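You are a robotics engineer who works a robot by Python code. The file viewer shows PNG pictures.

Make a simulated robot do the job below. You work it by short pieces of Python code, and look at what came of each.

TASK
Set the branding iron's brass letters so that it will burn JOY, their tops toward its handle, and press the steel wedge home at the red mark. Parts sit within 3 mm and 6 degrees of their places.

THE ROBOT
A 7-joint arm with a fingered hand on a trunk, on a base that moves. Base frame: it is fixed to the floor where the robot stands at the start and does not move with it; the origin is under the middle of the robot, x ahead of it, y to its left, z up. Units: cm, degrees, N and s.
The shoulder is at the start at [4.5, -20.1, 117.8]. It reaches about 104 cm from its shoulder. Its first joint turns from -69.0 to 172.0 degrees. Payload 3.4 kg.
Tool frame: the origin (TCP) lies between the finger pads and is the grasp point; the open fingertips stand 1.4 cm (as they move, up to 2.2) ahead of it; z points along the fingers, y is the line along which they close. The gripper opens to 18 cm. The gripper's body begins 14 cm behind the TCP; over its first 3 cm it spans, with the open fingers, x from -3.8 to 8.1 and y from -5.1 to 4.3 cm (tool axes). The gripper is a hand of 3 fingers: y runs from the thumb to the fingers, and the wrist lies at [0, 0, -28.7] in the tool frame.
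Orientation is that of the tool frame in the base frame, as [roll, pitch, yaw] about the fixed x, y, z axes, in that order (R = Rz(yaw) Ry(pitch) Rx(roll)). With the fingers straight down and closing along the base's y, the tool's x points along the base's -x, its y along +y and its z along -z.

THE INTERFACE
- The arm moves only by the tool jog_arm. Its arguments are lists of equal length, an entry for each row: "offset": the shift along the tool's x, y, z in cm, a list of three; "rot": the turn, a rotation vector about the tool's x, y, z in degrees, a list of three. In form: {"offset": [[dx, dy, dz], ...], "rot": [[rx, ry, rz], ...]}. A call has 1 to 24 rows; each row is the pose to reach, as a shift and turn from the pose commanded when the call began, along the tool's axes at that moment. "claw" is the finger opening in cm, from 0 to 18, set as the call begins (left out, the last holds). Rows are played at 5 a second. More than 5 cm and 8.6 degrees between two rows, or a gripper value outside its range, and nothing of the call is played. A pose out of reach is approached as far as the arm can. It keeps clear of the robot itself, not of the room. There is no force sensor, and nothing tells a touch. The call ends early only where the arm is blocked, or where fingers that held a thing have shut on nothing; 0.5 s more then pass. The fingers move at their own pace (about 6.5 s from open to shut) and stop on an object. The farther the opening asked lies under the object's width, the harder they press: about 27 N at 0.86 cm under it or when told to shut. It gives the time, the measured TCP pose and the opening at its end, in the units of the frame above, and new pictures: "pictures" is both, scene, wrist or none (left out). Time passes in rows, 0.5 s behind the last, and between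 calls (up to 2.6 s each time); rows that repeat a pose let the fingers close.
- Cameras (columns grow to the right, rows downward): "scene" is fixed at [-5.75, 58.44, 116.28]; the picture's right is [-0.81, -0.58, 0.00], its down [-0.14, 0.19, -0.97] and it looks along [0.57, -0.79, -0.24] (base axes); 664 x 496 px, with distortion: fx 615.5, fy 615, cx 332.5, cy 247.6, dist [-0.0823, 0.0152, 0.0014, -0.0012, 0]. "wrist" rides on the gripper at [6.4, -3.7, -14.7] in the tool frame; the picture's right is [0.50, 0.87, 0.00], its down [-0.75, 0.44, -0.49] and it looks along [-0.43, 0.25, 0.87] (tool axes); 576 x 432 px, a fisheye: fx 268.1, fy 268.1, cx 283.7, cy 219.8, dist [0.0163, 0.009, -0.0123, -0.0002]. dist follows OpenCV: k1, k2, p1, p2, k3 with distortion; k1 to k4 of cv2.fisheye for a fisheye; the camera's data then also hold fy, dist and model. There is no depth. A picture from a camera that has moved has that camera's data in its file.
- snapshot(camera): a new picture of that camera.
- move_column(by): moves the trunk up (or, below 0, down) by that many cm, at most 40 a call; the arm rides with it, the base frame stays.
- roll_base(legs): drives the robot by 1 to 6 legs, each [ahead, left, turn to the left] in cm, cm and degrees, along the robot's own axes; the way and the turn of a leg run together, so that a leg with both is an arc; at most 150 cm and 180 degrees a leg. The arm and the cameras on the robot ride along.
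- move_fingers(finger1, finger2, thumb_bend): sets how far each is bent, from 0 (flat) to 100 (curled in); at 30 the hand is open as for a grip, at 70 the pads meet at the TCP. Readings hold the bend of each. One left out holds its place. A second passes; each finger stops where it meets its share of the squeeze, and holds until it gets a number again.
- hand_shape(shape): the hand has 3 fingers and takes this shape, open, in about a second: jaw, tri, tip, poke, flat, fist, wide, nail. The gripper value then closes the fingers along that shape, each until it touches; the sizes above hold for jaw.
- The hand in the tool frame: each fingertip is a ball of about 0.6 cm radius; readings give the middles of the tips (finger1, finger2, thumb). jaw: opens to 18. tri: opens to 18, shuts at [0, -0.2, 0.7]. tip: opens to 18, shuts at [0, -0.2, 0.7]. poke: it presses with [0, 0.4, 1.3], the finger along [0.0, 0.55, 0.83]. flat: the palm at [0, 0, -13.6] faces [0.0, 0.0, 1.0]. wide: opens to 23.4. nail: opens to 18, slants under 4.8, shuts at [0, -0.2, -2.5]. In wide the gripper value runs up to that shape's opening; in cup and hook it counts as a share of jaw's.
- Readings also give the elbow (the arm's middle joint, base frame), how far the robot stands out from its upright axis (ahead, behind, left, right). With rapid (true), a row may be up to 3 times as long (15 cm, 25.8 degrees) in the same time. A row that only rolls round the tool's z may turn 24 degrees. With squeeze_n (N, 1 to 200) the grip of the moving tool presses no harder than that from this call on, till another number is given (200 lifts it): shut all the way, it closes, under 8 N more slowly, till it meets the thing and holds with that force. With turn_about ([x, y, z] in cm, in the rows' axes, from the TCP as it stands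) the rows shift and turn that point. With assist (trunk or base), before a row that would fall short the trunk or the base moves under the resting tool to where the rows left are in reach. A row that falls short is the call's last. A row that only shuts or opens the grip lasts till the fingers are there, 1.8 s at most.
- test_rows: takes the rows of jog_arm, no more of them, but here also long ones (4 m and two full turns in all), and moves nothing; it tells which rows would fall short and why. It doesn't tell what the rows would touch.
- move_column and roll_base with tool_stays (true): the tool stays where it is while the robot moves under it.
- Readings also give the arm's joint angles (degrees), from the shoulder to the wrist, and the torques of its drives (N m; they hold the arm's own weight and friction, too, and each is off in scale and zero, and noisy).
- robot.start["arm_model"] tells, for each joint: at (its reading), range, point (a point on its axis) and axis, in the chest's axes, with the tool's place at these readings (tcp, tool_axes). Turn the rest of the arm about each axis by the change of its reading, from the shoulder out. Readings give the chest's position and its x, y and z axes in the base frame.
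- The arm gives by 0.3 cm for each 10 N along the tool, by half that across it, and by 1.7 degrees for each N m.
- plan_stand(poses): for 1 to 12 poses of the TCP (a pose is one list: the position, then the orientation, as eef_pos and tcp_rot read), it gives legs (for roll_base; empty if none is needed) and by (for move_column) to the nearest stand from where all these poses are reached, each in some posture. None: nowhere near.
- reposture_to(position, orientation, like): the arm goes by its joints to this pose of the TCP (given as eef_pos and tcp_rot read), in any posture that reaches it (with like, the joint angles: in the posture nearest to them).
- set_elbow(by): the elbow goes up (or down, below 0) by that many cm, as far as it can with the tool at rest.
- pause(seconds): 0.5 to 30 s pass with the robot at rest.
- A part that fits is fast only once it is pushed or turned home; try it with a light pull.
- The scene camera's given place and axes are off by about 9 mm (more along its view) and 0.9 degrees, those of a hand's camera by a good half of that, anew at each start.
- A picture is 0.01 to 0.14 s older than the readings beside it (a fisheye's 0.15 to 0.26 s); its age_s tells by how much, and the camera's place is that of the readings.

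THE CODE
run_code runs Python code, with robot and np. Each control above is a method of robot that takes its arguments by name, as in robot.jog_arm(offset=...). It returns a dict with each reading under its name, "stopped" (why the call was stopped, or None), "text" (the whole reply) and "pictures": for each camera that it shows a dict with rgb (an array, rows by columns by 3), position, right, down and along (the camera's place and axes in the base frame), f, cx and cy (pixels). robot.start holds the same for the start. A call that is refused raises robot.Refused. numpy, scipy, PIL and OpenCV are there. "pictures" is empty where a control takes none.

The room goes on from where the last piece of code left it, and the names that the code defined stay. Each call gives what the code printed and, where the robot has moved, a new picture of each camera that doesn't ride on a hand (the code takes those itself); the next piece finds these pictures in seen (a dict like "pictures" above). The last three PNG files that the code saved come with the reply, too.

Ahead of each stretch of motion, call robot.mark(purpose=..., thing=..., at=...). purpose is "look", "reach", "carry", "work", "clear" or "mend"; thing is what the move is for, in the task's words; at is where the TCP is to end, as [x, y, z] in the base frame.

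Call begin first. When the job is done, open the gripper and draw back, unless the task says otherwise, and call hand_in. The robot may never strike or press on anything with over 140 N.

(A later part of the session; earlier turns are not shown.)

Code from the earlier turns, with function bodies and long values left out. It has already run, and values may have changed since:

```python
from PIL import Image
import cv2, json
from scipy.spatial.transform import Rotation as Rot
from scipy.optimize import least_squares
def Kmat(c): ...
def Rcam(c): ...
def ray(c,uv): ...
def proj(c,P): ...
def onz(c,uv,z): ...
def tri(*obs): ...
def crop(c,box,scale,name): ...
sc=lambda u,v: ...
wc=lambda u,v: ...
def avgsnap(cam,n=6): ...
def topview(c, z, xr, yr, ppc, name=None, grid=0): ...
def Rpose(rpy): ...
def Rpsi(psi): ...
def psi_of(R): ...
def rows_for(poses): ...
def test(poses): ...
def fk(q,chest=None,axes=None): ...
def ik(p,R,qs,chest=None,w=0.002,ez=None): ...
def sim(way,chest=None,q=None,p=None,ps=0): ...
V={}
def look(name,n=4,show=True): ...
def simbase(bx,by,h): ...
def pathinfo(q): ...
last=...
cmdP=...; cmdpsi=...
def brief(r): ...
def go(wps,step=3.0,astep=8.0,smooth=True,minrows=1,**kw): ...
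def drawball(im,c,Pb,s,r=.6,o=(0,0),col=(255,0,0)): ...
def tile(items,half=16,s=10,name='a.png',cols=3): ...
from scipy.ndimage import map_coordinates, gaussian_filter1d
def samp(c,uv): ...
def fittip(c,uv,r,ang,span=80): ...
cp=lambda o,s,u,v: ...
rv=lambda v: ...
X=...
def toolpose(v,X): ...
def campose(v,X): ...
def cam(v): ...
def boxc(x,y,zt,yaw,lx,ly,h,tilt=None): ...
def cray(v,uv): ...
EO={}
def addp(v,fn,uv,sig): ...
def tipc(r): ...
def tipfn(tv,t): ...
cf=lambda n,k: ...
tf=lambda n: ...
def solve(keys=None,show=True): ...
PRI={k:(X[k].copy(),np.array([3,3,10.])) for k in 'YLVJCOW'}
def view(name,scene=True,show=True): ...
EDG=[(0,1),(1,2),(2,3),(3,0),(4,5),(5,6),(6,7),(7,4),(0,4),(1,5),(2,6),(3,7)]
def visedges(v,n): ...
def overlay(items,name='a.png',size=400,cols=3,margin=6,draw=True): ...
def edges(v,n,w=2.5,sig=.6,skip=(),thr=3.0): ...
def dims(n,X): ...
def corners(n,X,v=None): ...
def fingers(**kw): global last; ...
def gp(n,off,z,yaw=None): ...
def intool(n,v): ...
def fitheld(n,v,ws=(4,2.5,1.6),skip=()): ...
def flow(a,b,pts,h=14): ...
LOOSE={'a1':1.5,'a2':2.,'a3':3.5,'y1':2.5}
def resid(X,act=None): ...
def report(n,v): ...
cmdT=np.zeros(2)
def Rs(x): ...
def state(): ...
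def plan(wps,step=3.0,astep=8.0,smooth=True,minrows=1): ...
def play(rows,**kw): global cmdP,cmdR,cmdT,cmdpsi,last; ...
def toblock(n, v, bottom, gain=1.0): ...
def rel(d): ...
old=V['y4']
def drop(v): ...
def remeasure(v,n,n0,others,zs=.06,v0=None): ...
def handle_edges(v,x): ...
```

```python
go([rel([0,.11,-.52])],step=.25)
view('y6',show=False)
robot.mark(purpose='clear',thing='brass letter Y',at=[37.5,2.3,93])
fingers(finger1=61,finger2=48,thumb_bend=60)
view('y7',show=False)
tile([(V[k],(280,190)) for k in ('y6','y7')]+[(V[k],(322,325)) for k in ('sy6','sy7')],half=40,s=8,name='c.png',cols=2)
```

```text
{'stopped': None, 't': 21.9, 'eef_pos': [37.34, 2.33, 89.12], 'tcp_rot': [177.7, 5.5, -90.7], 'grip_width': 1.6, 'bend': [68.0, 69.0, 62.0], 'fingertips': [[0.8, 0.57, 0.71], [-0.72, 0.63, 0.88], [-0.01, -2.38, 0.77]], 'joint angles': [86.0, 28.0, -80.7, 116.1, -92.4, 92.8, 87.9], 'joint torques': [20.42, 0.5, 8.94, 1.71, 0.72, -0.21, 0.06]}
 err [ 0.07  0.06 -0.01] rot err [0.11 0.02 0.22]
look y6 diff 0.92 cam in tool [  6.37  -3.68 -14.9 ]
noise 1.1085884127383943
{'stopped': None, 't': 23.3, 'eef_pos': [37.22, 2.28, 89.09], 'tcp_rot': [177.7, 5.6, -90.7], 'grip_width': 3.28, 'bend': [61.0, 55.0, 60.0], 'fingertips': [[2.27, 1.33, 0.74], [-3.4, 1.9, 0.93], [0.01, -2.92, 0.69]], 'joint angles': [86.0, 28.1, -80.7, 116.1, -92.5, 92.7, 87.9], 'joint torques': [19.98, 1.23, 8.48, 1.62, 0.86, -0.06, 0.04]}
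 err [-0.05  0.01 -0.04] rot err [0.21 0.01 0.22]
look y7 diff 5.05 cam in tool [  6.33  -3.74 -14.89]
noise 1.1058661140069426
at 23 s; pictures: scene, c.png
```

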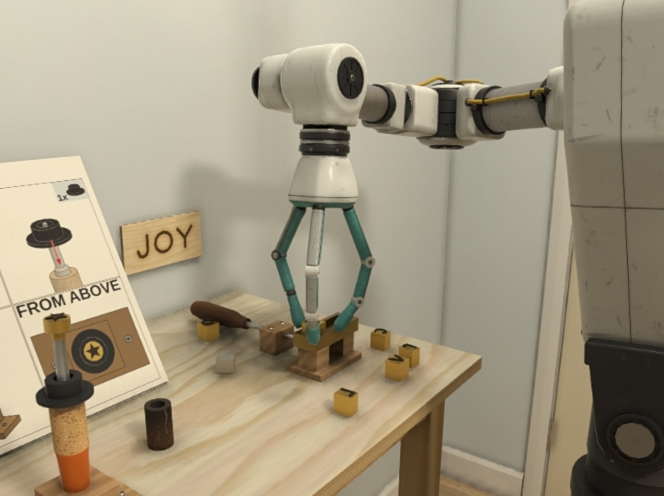

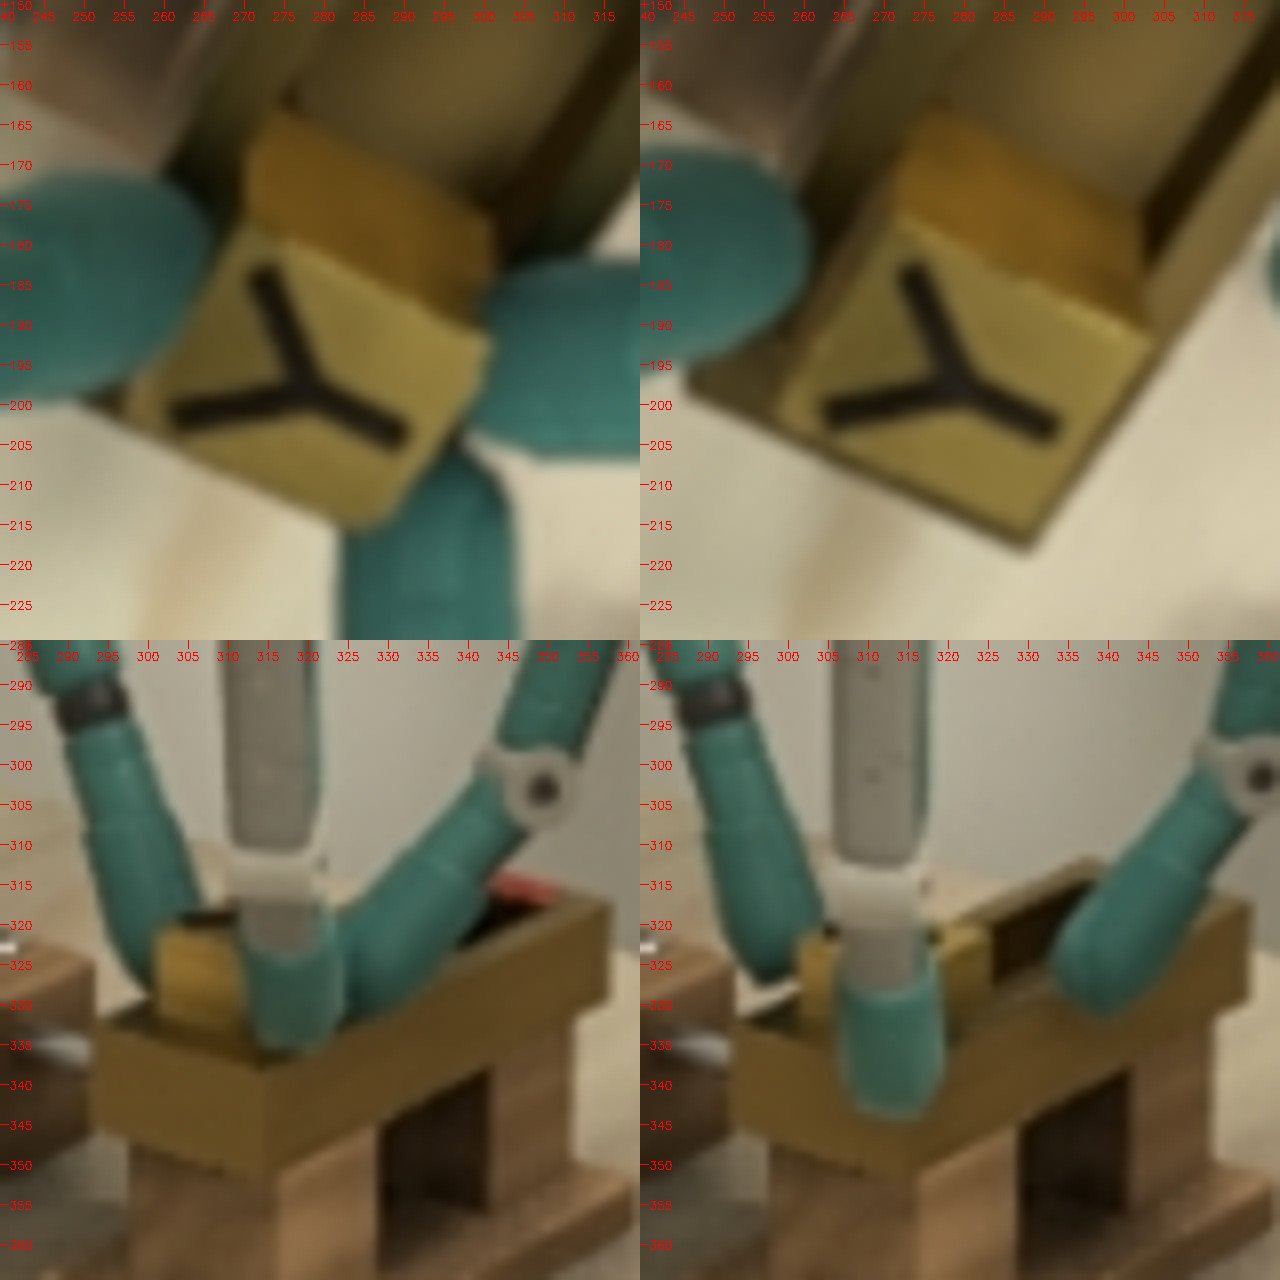

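```python
crop(V['sy2'],(170,70,370,270),5,'a.png')
a=topview(cam('a1'),82.13,(60,76),(-20,20),20,None,2); b=topview(cam('y3'),82.13,(60,76),(-20,20),20,None,2); c_=topview(cam('s0'),82.13,(60,76),(-20,20),20,None,2)
Image.fromarray(np.vstack([a,b,c_])).save('b.png')
print('plaque',tri((cam('s0'),(200,211.5)),(cam('a0'),wc(647,675))),tri((cam('s0'),(201.5,255)),(cam('a0'),wc(645,621))),tri((cam('s0'),(201.5,255)),(cam('a1'),wc(23,253))))
print('easel top',tri((cam('s0'),(80,156)),(cam('a0'),wc(857,771))))
for q in ([86.6,6.8,-89.1,107.8,-97.8,92.4,1.4],ik(np.array([56.46,1.6,84.5]),Rpsi(56),np.array(last['joint angles']))[0]):
    q=np.array(q); P_,R_,pts_=fk(q); q2=q.copy(); q2[5]+=1; ax=Rot.from_matrix(fk(q2)[1]@R_.T).as_rotvec(degrees=True)
    print(q,P_,pts_[5],ax)
    print([(s_,proj(cam('s0'),pts_[5]+(V['y2']['P']-P_)+s_*ax).round(0).tolist()) for s_ in (-10,-9,-8,-4,0,4,8,9,10)])
```

```text
plaque (array([69.73, -8.29, 97.49]), [0.43, 0.43]) (array([69.35, -7.92, 90.28]), [0.35, 0.35]) (array([68.89, -7.78, 90.14]), [0.04, 0.04])
easel top (array([ 64.67,  15.29, 108.4 ]), [0.27, 0.27])
[ 86.6   6.8 -89.1 107.8 -97.8  92.4   1.4] [32.77 13.   84.74] [ 32.82  13.06 113.47] [-0.98 -0.19  0.  ]
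[(-10, [203.0, 118.0]), (-9, [211.0, 118.0]), (-8, [219.0, 118.0]), (-4, [253.0, 119.0]), (0, [289.0, 120.0]), (4, [327.0, 120.0]), (8, [368.0, 122.0]), (9, [378.0, 122.0]), (10, [389.0, 122.0])]
[ 86.02  21.13 -83.59  81.05 -98.63  91.72  93.32] [56.46  1.6  84.5 ] [ 56.46   1.6  113.22] [-0.86  0.51 -0.  ]
[(-10, [260.0, 116.0]), (-9, [262.0, 117.0]), (-8, [265.0, 117.0]), (-4, [277.0, 118.0]), (0, [290.0, 120.0]), (4, [305.0, 121.0]), (8, [322.0, 123.0]), (9, [327.0, 124.0]), (10, [332.0, 124.0])]
at 23 s; pictures: a.png, b.png
```

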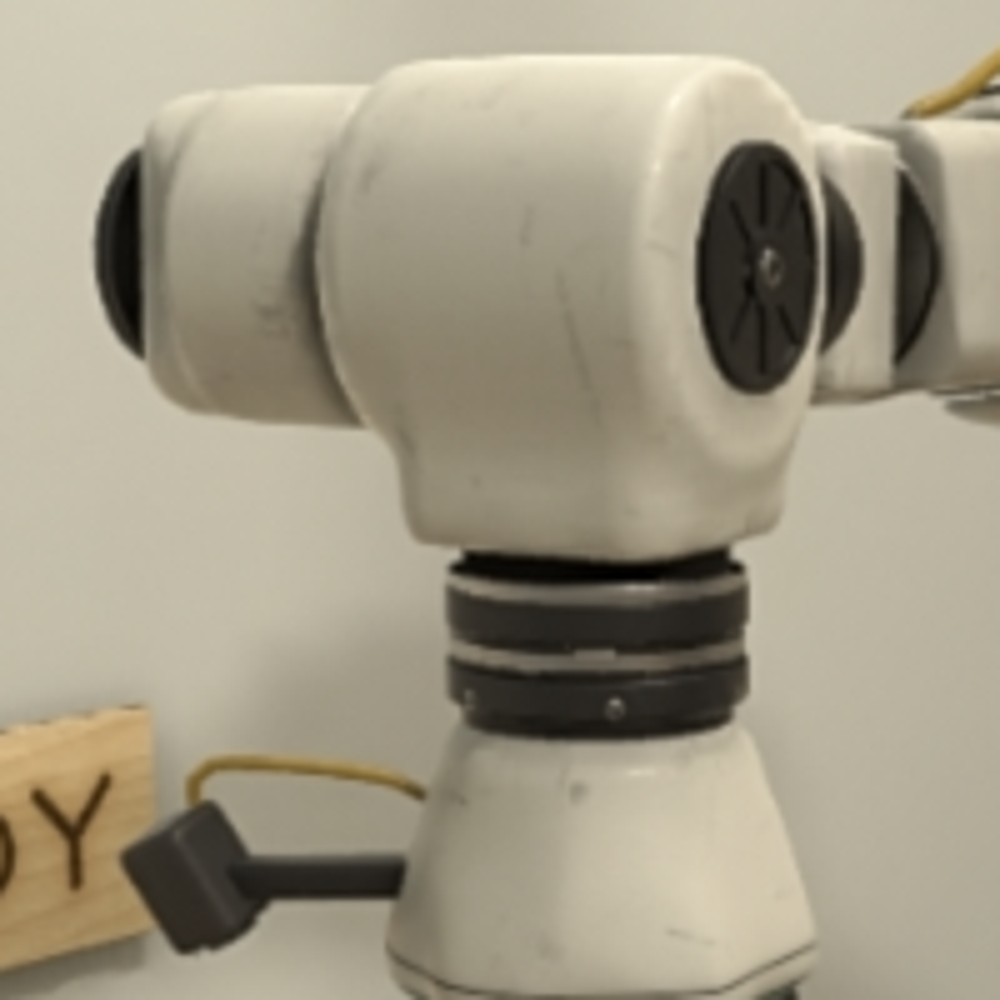

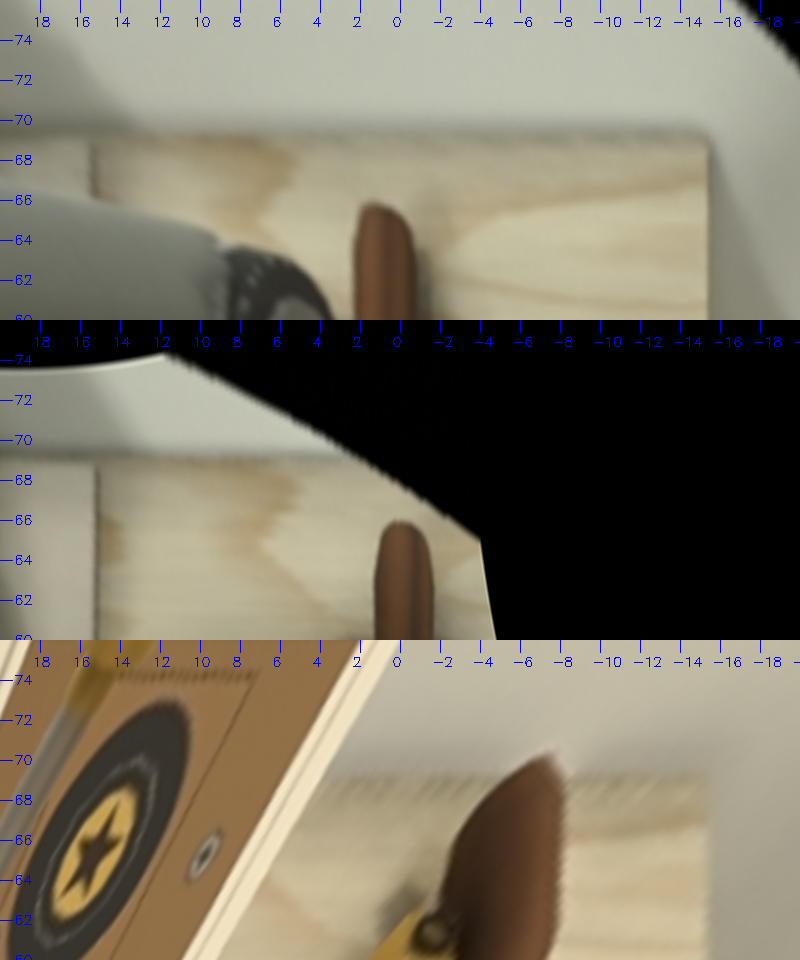

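```python
robot.mark(purpose='reach',thing='brass letter O',at=[56.5,1.6,84.6])
go([rel([.15,0,3.6]),([56.4,2.0,91.5],58),([56.45,2.0,87.6],56)],step=2.8)
view('o1')
for w in (4,2.5,1.6):
    edges('o1','O',w); edges('o1','W',w); solve(['v_o1','O','wO'],show=(w<2))
overlay([('o1','O'),('o1','W'),('so1','O')],size=500,margin=12)
c=cam('o1'); topview(c,84.45,(54.5,58.5),(.6,4.6),200,'b.png',1);
```

```text
{'stopped': None, 't': 25.8, 'eef_pos': [56.6, 2.04, 87.7], 'tcp_rot': [-180.0, 0.1, -123.8], 'grip_width': 3.28, 'bend': [61.0, 48.0, 60.0], 'fingertips': [[2.27, 1.33, 0.74], [-4.79, 2.82, 0.72], [0.01, -2.92, 0.69]], 'joint angles': [89.3, 20.1, -83.4, 81.3, -96.1, 93.8, 94.7], 'joint torques': [24.37, 1.39, 9.03, 1.93, 0.8, -0.05, 0.04]}
 err [0.15 0.04 0.1 ] rot err [ 0.08 -0.06  0.2 ]
look o1 diff 13.91 cam in tool [  6.54  -3.54 -14.71]
noise 1.1065229265636574
rms 0.52 1617
v_o1 [-0.37 -0.04  0.05  0.02  0.11 -0.01] +- [0.02 0.03 0.04 0.08 0.08 0.08]
O [56.54  2.59 86.22] +- [0.02 0.01 0.63]
wO [2.16] +- [0.03]
at 26 s; pictures: scene, w.png, a.png, b.png
```

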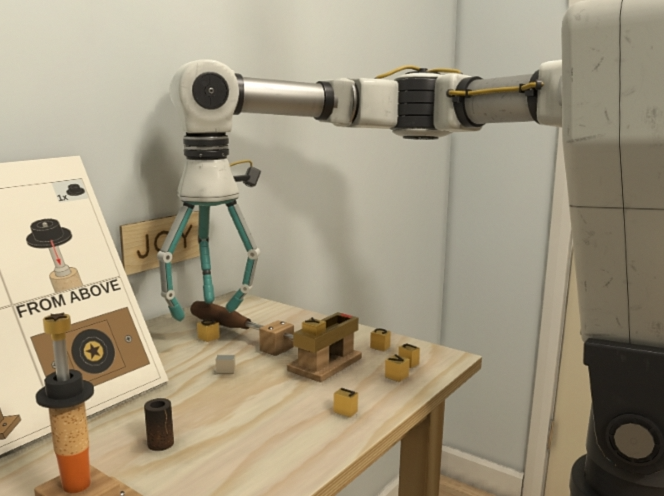

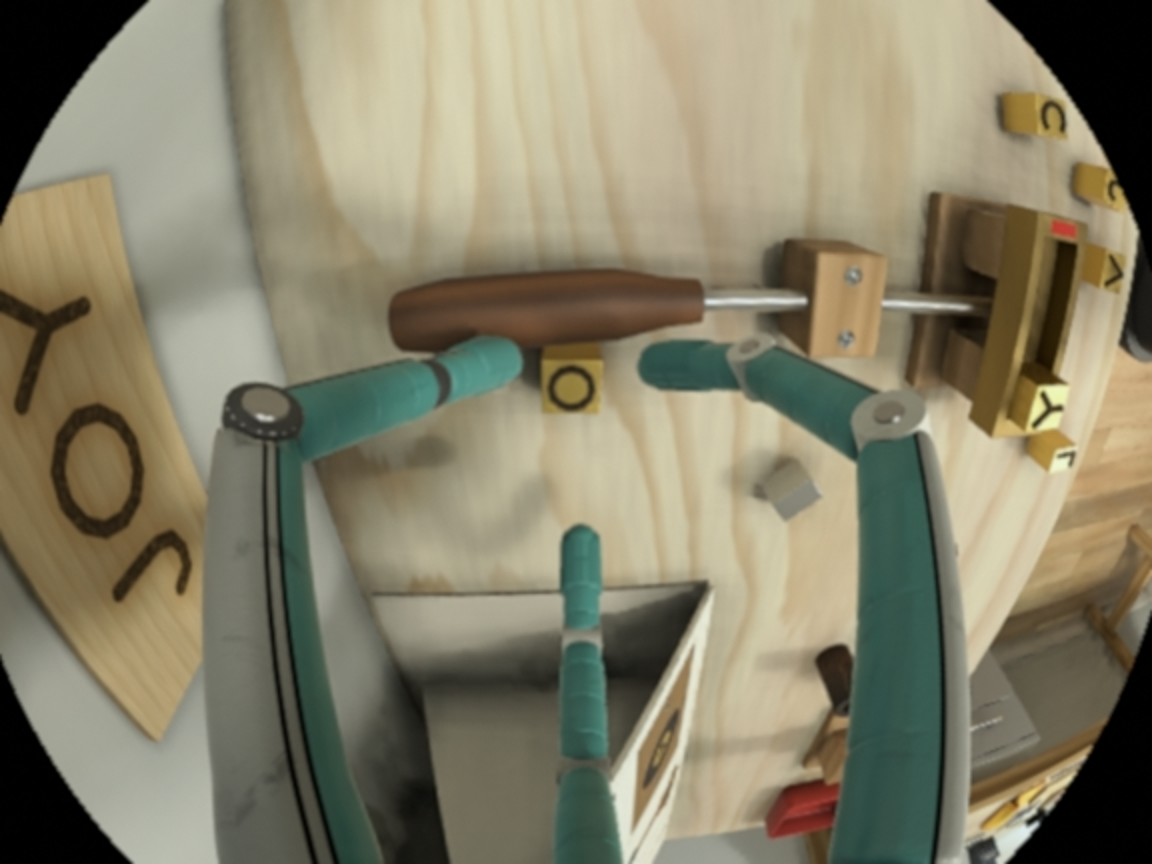

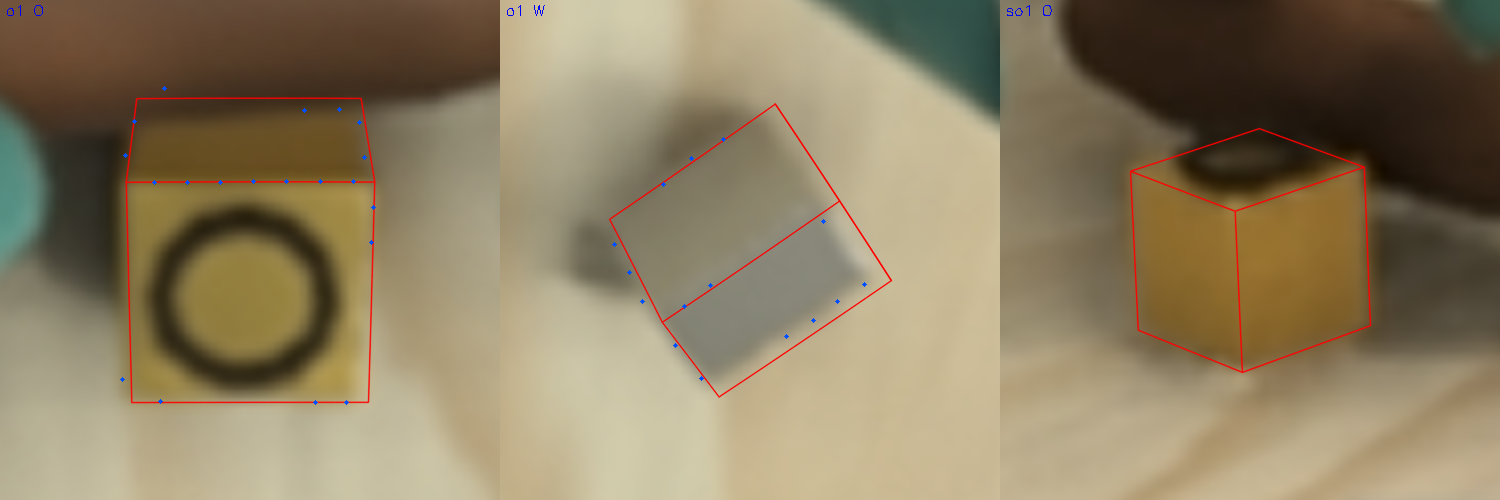

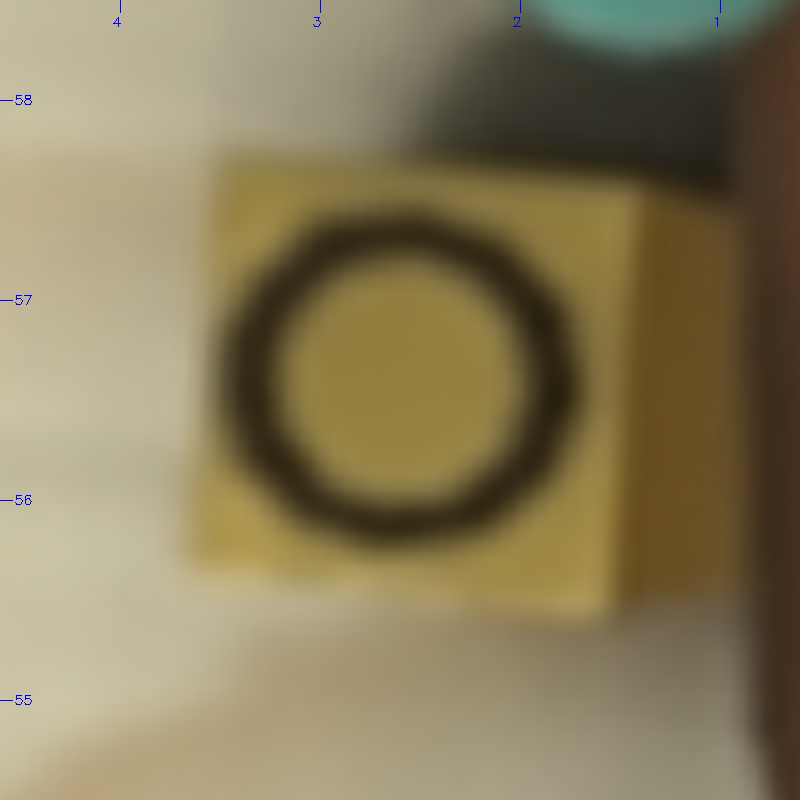

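```python
LOOSE['o1']=2
for w in (4,2.5,1.6):
    edges('o1','O',w,skip=EDG[4:8])
    for n in ('W','H','C'): edges('o1',n,w)
    solve(['v_o1','O','wO'],show=(w<2))
c=cam('o1'); A=np.radians(np.arange(0,360,3)); rr=np.arange(.4,1.02,.01); m=X['O'][:2].copy()
for it in range(3):
    Q=np.stack([m[0]+np.outer(np.cos(A),rr),m[1]+np.outer(np.sin(A),rr),np.full((len(A),len(rr)),84.45)],-1)
    I=samp(c,proj(c,Q.reshape(-1,3))).reshape(len(A),len(rr),3)[...,0]
    wv=np.clip(I.min(1)[:,None]+45-I,0,None); r_=(wv*rr).sum(1)/wv.sum(1)
    m+=2*np.array([(r_*np.cos(A)).mean(),(r_*np.sin(A)).mean()])
F=np.fft.rfft(r_)/len(A); print('centre',m,'r',r_.mean(),'harm (0.01mm)',(np.abs(F[1:22])*2000).round(0),'axis',-np.degrees(np.angle(F[2]))/2)
print(intool('O','o1'),toolpose('o1',X)[0])
ys=np.arange(10,-10,-.02); zs=np.arange(99,89,-.02); Z,Y_=np.meshgrid(zs,ys,indexing='ij')
uv=proj(c,np.c_[np.full(Z.size,69.2),Y_.ravel(),Z.ravel()]).reshape(Z.shape+(2,)).astype(np.float32)
Image.fromarray(cv2.remap(c['rgb'],uv[...,0],uv[...,1],cv2.INTER_CUBIC)).save('b.png')
overlay([('o1','O'),('o1','W'),('o1','H')],size=500,margin=12)
```

```text
rms 0.51 1668
v_o1 [-0.39 -0.17  0.39 -0.22  0.4  -0.  ] +- [0.02 0.03 0.04 0.12 0.14 0.08]
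O [56.54  2.58 85.79] +- [0.02 0.01 0.62]
wO [2.17] +- [0.03]
centre [56.57  2.59] r 0.7532157176658744 harm (0.01mm) [ 0. 14.  3.  1.  2.  3.  0.  2.  2.  1.  1.  4.  1.  1.  1.  1.  0.  0.  0.  0.  0.] axis 87.34692356271769
[ 0.8   0.11 -3.73 29.59  0.    0.  ] [56.21  1.87 88.09]
at 26 s; pictures: b.png, a.png
```

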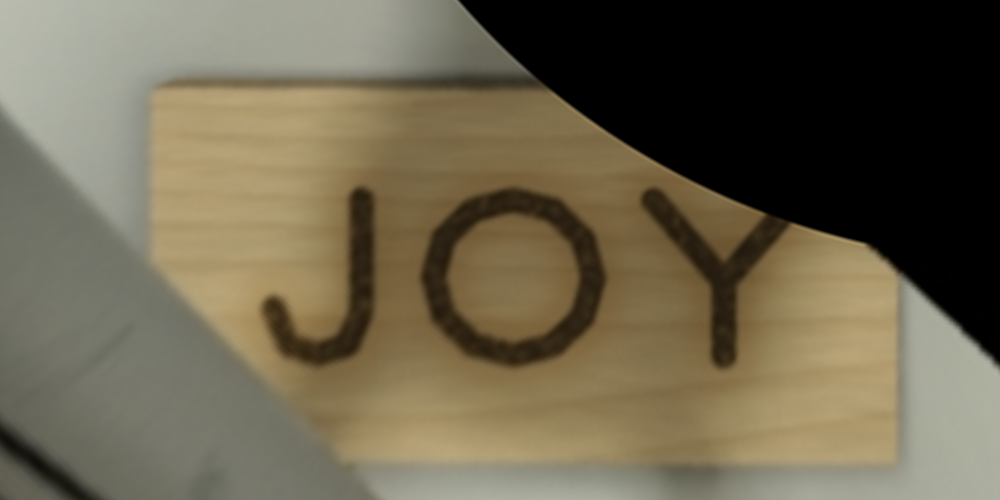

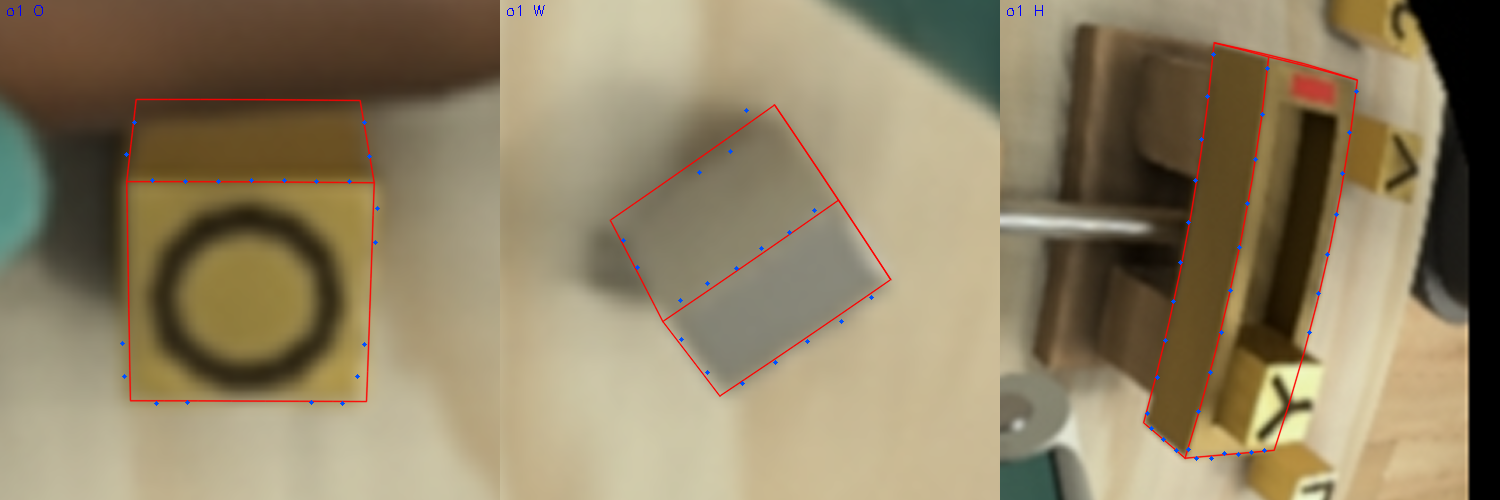

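```python
X['O'][2]-=90; PRI['O']=(X['O'].copy(),np.array([3,3,10.]))
for k in [k for k in EO if k[1]=='O']:
    ij,D,sg=EO[k]; mp=np.array([1,2,3,0,5,6,7,4]); EO[k]=(mp[ij],D,sg)
go([([56.62,2.0,85.1],56),([56.6,1.7,84.55],56)],step=.7)
view('o2',show=False); LOOSE['o2']=2; X['v_o2']=np.array([-.2,0,.1,0,0,0])
for w in (4,2.5,1.6):
    edges('o2','O',w,skip=EDG[4:8])
    for n in ('W','H'): edges('o2',n,w)
    solve(['v_o2'],show=(w<2))
print(intool('O','o2'),toolpose('o2',X)[0])
overlay([('o2','O'),('so2','O')],size=700,margin=36,cols=2)
```

```text
{'stopped': None, 't': 27.8, 'eef_pos': [56.73, 2.53, 85.33], 'tcp_rot': [-179.4, 0.8, -123.0], 'grip_width': 2.64, 'bend': [61.0, 48.0, 60.0], 'fingertips': [[2.27, 1.33, 0.74], [-4.79, 2.82, 0.72], [0.02, -2.06, 0.48]], 'joint angles': [87.6, 20.1, -84.4, 81.3, -98.1, 91.1, 93.7], 'joint torques': [16.86, 8.98, -0.36, -1.19, -1.25, 4.14, 0.36]}
 err [0.13 0.83 0.78] rot err [ 0.34 -0.94  1.  ]
look o2 diff 4.44 cam in tool [  6.37  -3.5  -14.77]
noise 1.1068846661503635
rms 0.52 1770
v_o2 [-0.37  0.07 -0.12 -0.24 -0.11 -0.14] +- [0.02 0.02 0.04 0.11 0.13 0.08]
[  0.07  -0.14  -0.85 -61.07   0.     0.  ] [56.36  2.6  85.21]
at 28 s; pictures: scene, a.png
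```

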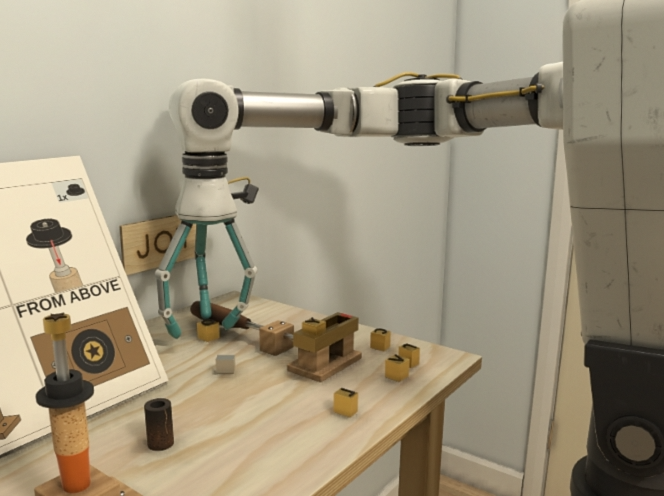

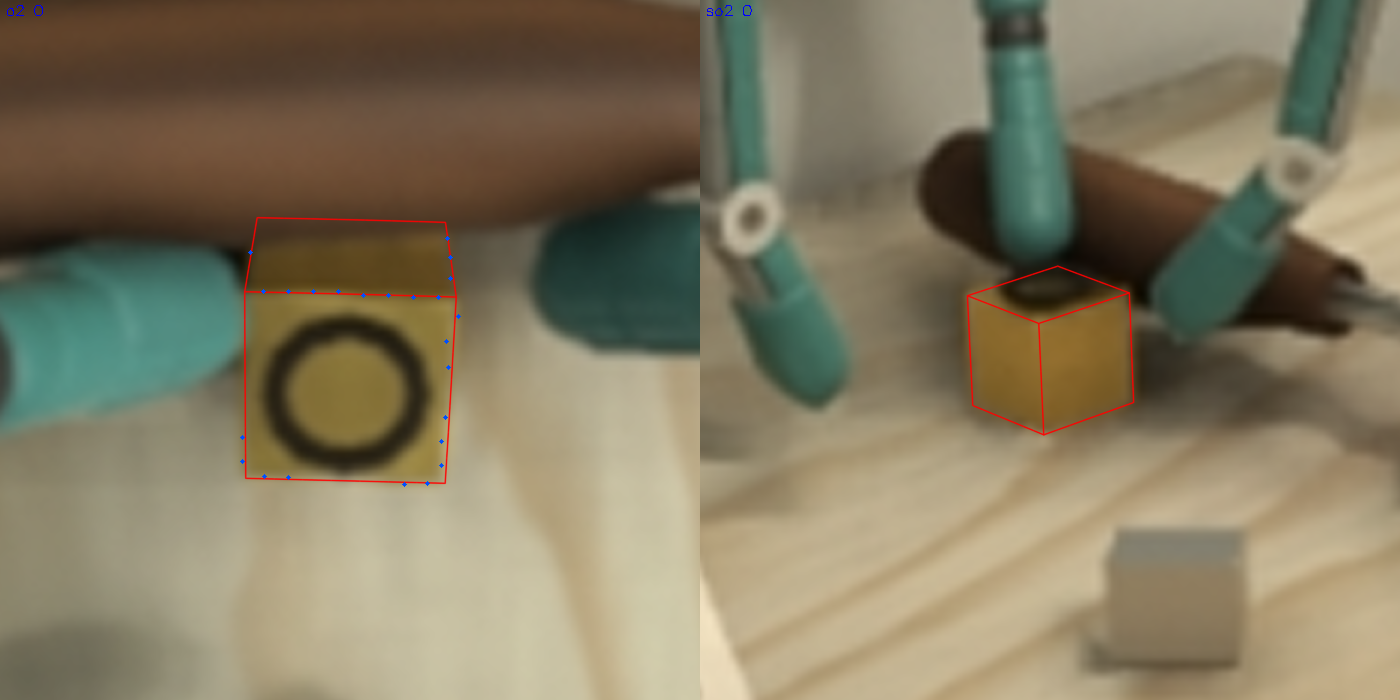

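```python
robot.mark(purpose='mend',thing='brass letter O',at=[56.85,3.65,84.6])
go([([56.8,2.6,86.0],56),([56.85,3.85,85.9],56),([56.85,3.65,84.6],56)],step=.7)
view('o3',show=False); LOOSE['o3']=2; X['v_o3']=np.array([-.3,0,0,0,0,0])
for w in (4,2.5,1.6):
    edges('o3','O',w,skip=EDG[4:8])
    for n in ('W','H'): edges('o3',n,w)
    solve(['v_o3'],show=(w<2))
def tipsworld(v):
    P_,R_=toolpose(v,X); return V[v]['tips']@R_.T+P_
print(intool('O','o3'),toolpose('o3',X)[0],tipsworld('o3'),X['O'])
overlay([('o3','O'),('so3','O')],size=700,margin=36,cols=2)
flow(V['s0'],V['so3'],dict(clamp=(277,338),holder=(350,325)),h=10)
```

```text
{'stopped': None, 't': 29.9, 'eef_pos': [56.84, 3.61, 84.54], 'tcp_rot': [179.9, 0.1, -124.0], 'grip_width': 3.27, 'bend': [61.0, 48.0, 61.0], 'fingertips': [[2.27, 1.33, 0.74], [-4.79, 2.82, 0.72], [-0.04, -2.91, 0.77]], 'joint angles': [87.1, 17.6, -84.6, 78.2, -98.0, 91.4, 94.2], 'joint torques': [24.63, 0.1, 9.0, 1.89, 0.79, -0.03, -0.01]}
 err [-0.01 -0.04 -0.06] rot err [0.14 0.03 0.  ]
look o3 diff 12.14 cam in tool [  6.26  -3.84 -14.85]
noise 1.1058881495364234
rms 0.53 1860
v_o3 [-0.18 -0.01  0.02 -0.15  0.09 -0.17] +- [0.01 0.02 0.04 0.13 0.14 0.07]
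[ -0.9   -0.47  -0.2  -60.04   0.     0.  ] [56.66  3.6  84.56] [[54.28  2.47 83.83]
 [57.01  9.14 83.84]
 [59.09  2.   83.79]] [56.54  2.58 -4.21]
clamp [0.13 0.13] 0.992
holder [-0.    0.02] 0.991
at 30 s; pictures: scene, a.png
```

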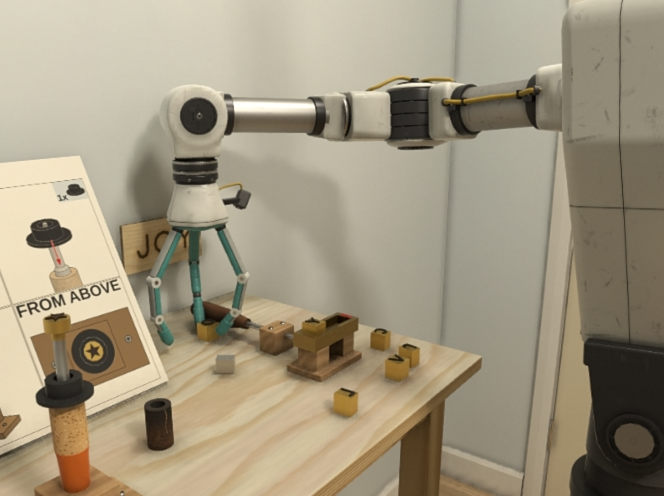

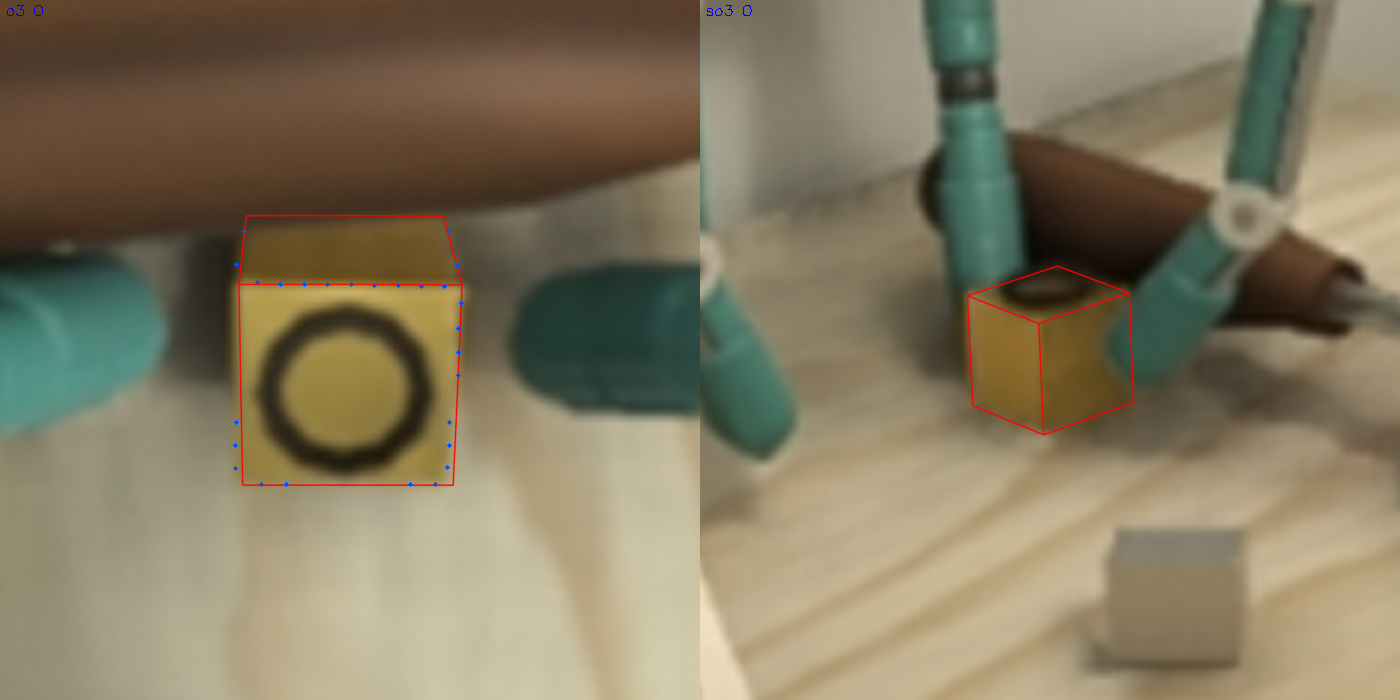

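```python
robot.mark(purpose='reach',thing='brass letter O',at=[56.85,3.65,84.6])
fingers(finger1=66,thumb_bend=66)
view('o4',show=False); X['v_o4']=X['v_o3'].copy(); LOOSE['o4']=2
X['O_h4']=intool('O','o3')+[.15,.1,0,0,0,0]; fitheld('O_h4','o4',skip=EDG[4:8])
overlay([('o4','O_h4'),('so4','O_h4')],size=700,margin=36,cols=2)
```

```text
{'stopped': None, 't': 31.2, 'eef_pos': [56.82, 3.62, 84.54], 'tcp_rot': [179.9, 0.1, -124.0], 'grip_width': 1.52, 'bend': [65.0, 48.0, 66.0], 'fingertips': [[1.55, 0.93, 0.83], [-4.79, 2.82, 0.72], [0.05, -1.57, 0.8]], 'joint angles': [87.1, 17.6, -84.6, 78.2, -98.0, 91.4, 94.2], 'joint torques': [24.7, 0.38, 8.83, 2.11, 0.77, 0.04, 0.04]}
 err [-0.03 -0.03 -0.06] rot err [0.14 0.03 0.  ]
look o4 diff 8.47 cam in tool [  6.26  -3.84 -14.85]
noise 1.107343465415947
rms 0.53 1906
O_h4 [ -0.76  -0.21  -0.15 -61.02  -0.97   1.19] +- [0.03 0.03 0.08 1.13 1.7  1.37]
at 31 s; pictures: scene, a.png
```

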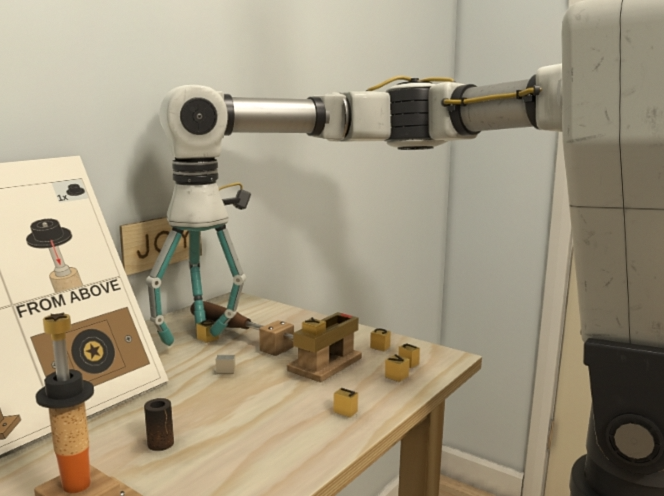

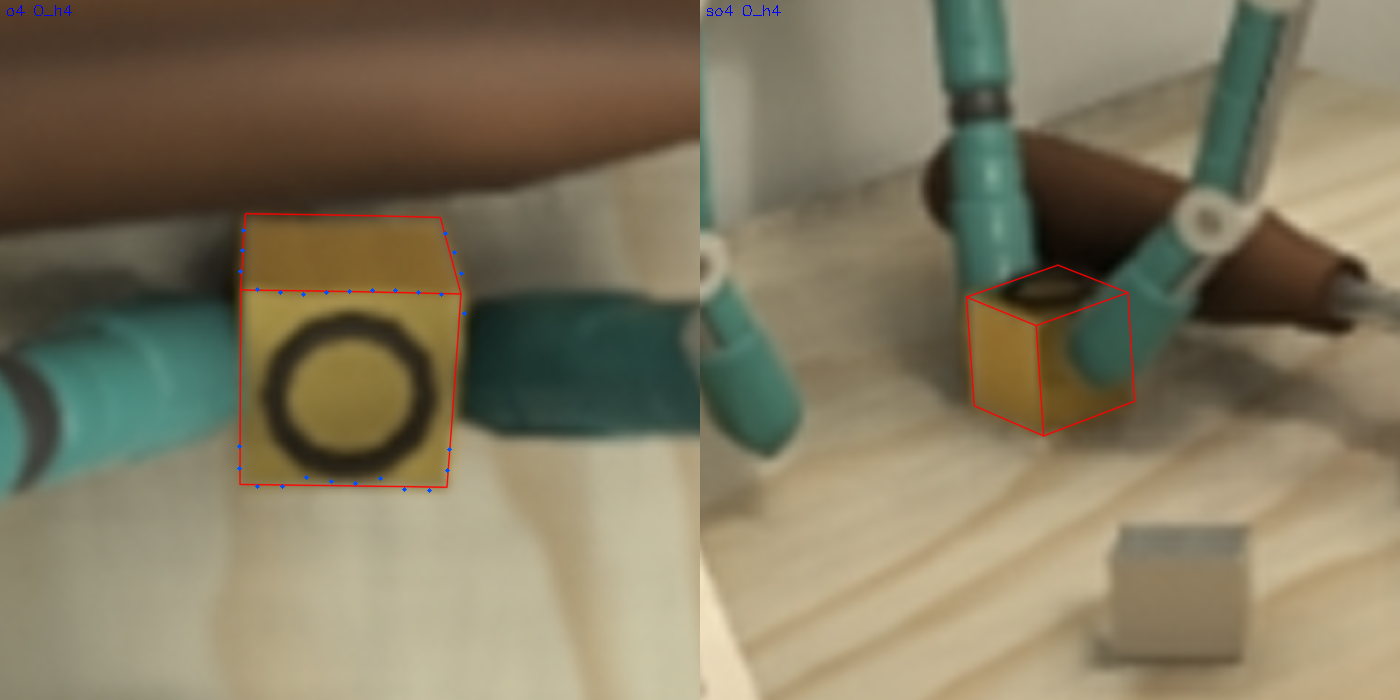

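```python
robot.mark(purpose='carry',thing='brass letter O',at=[38.3,1.0,89.0])
def chain(*segs):
    # several stretches of different pace, played as one move
    global cmdP,cmdpsi,cmdT
    sv=(cmdP,cmdpsi,cmdT); out=[]
    for i,(wps,step) in enumerate(segs):
        r=plan(wps,step); x=r[-1]; cmdP,cmdpsi,cmdT=x[:3],x[3],x[4:]
        out.append(r if i==len(segs)-1 else np.vstack([r[:-2],r[-1]]))
    cmdP,cmdpsi,cmdT=sv; return np.vstack(out)
play(chain(([([56.85,4.2,93.0],56),([38.3,.45,93.2],61),([38.3,.5,91.0],61)],2.2),([([38.3,.5,90.45],61)],.3)))
view('o5')
X['Y_s']=np.array([38.03,2.28,0,88.68]); PRI['Y_s']=(X['Y_s'].copy(),np.array([.05,.2,2,.1]))
remeasure('o5','O_h5','O_h4',['H','Hi','C','J','V','L','W'],zs=.1)
flow(V['o4'],V['o5'],dict(top=(293,197)),h=14)
```

```text
{'stopped': None, 't': 35.0, 'eef_pos': [38.39, 0.62, 90.47], 'tcp_rot': [179.8, -0.1, -118.9], 'grip_width': 1.52, 'bend': [65.0, 48.0, 66.0], 'fingertips': [[1.51, 0.88, 0.75], [-4.79, 2.82, 0.72], [-0.03, -1.67, 0.78]], 'joint angles': [90.0, 26.5, -82.0, 115.2, -91.6, 97.2, 117.1], 'joint torques': [20.26, 1.19, 8.86, 0.93, 0.92, 0.03, -0.03]}
 err [0.09 0.12 0.02] rot err [0.01 0.22 0.1 ]
look o5 diff 1.17 cam in tool [  6.58  -3.54 -14.91]
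noise 1.105808945948029
rms 0.52 2106
v_o5 [-0.2  -0.02 -0.03 -0.04  0.08 -0.14] +- [0.01 0.01 0.02 0.1  0.09 0.05]
O_h5 [ -0.78  -0.42  -0.15 -58.78  -1.4    0.19] +- [0.03 0.02 0.04 0.8  1.19 1.15]
slot x 36.91299013818078 39.14976967451722 y -4.2074228303284675 3.280216086984825 rim 87.54787741569004
bottom [[39.24, 0.8, 88.06], [37.09, 0.72, 88.03], [37.17, -1.45, 88.06], [39.32, -1.37, 88.09]]
bottom mid [38.21 -0.32 88.06] top mid [38.18 -0.29 90.3 ]
yaw 2.3084058294045127 tool [38.19  0.6  90.44] cmd [38.3   0.5  90.45]
top [-2.9  -2.33] 0.964
at 35 s; pictures: scene, w.png, a.png
```

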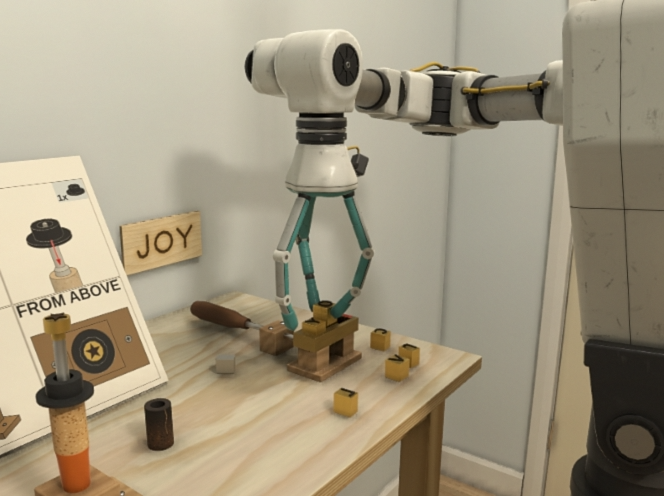

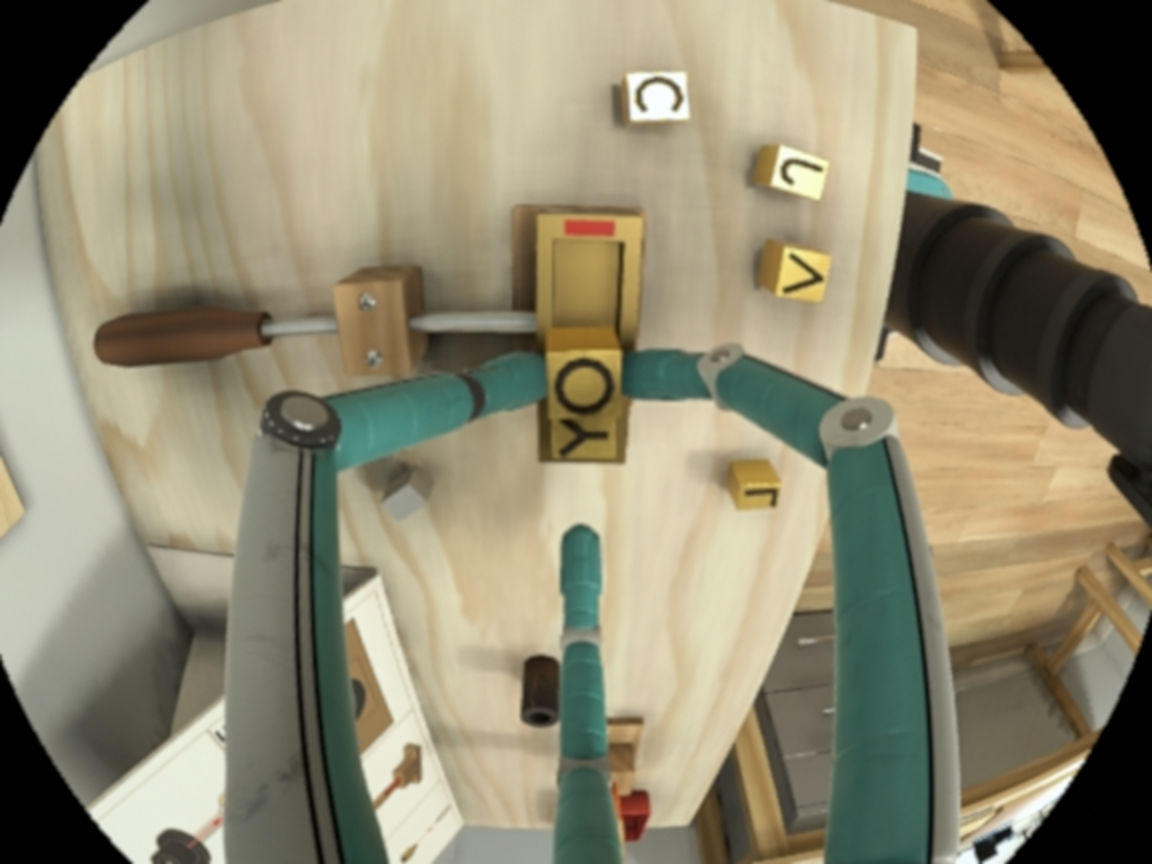

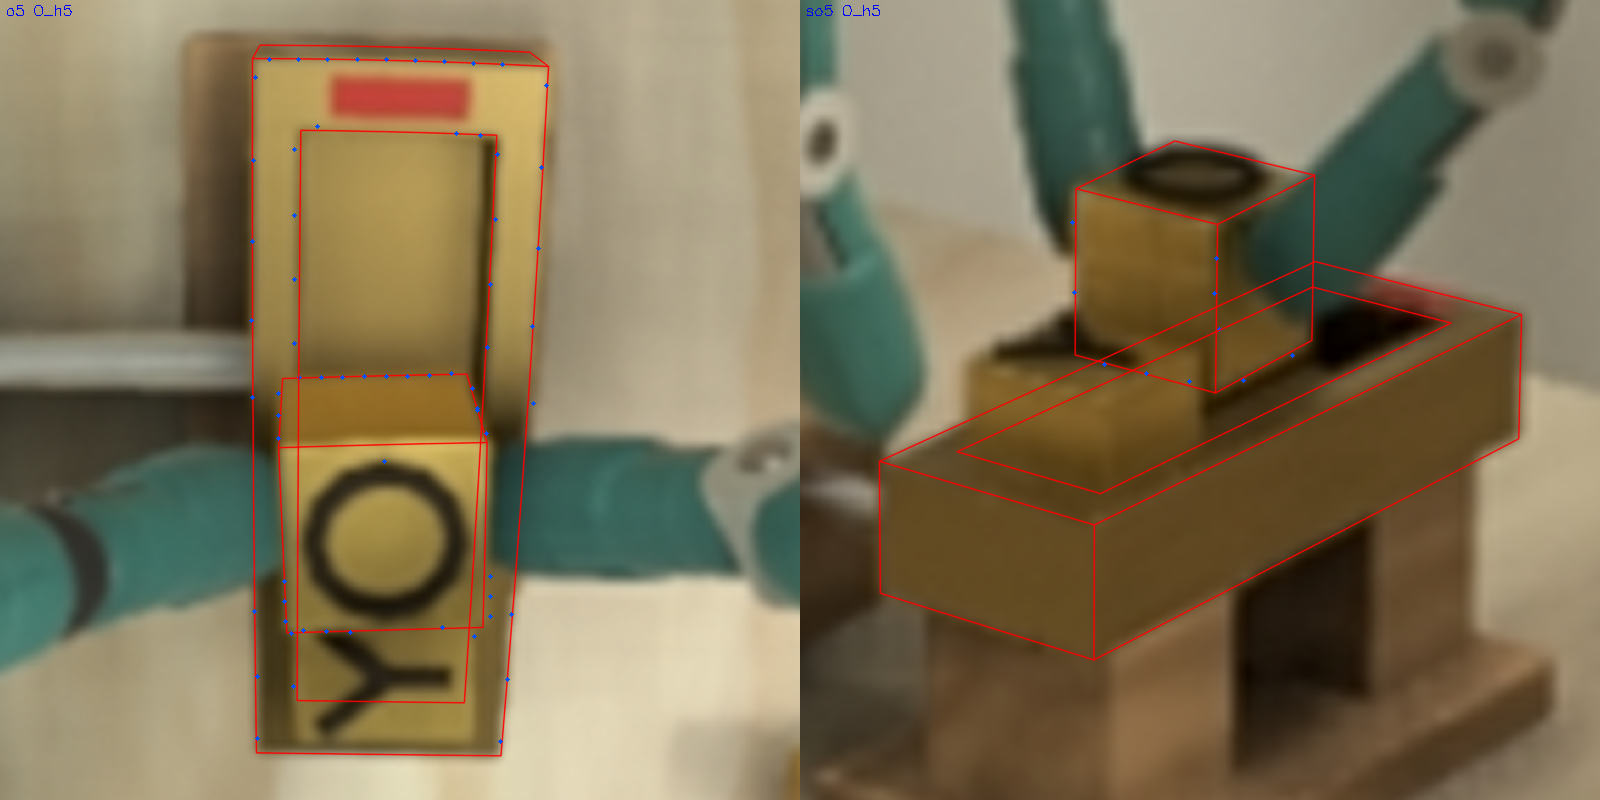

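```python
t=(cmdP+[-.13,.08,-.36],cmdpsi-2.2)
go([t],step=.15)
view('o6',show=False)
remeasure('o6','O_h6','O_h5',['H','Hi','C','J','V','L','W'],v0='o5')
flow(V['o5'],V['o6'],dict(top=(292,193)),h=14)
```

```text
{'stopped': None, 't': 36.4, 'eef_pos': [38.22, 0.64, 89.98], 'tcp_rot': [179.8, 0.0, -121.2], 'grip_width': 1.52, 'bend': [65.0, 48.0, 66.0], 'fingertips': [[1.51, 0.88, 0.75], [-4.79, 2.82, 0.72], [-0.03, -1.67, 0.78]], 'joint angles': [89.6, 26.4, -82.4, 115.5, -92.1, 97.0, 119.8], 'joint torques': [20.3, 0.44, 8.61, 1.06, 0.86, -0.01, 0.0]}
 err [ 0.05  0.06 -0.11] rot err [0.1  0.17 0.  ]
look o6 diff 2.6 cam in tool [  6.45  -3.63 -14.81]
noise 1.1052676210316845
rms 0.52 2312
v_o6 [-0.21 -0.04  0.   -0.2   0.1  -0.1 ] +- [0.01 0.01 0.02 0.1  0.09 0.05]
O_h6 [ -0.82  -0.4   -0.18 -58.56  -1.63  -1.59] +- [0.02 0.02 0.04 0.78 1.19 0.8 ]
slot x 36.91299013818078 39.14976967451722 y -4.2074228303284675 3.280216086984825 rim 87.54787741569004
bottom [[39.07, 0.8, 87.62], [36.92, 0.8, 87.55], [36.93, -1.37, 87.53], [39.08, -1.37, 87.6]]
bottom mid [38.   -0.29 87.58] top mid [37.93 -0.3  89.81]
yaw 0.2553034245683318 tool [38.01  0.6  89.98] cmd [38.17  0.58 90.09]
top [0.08 0.  ] 0.998
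at 36 s; pictures: scene, a.png
```

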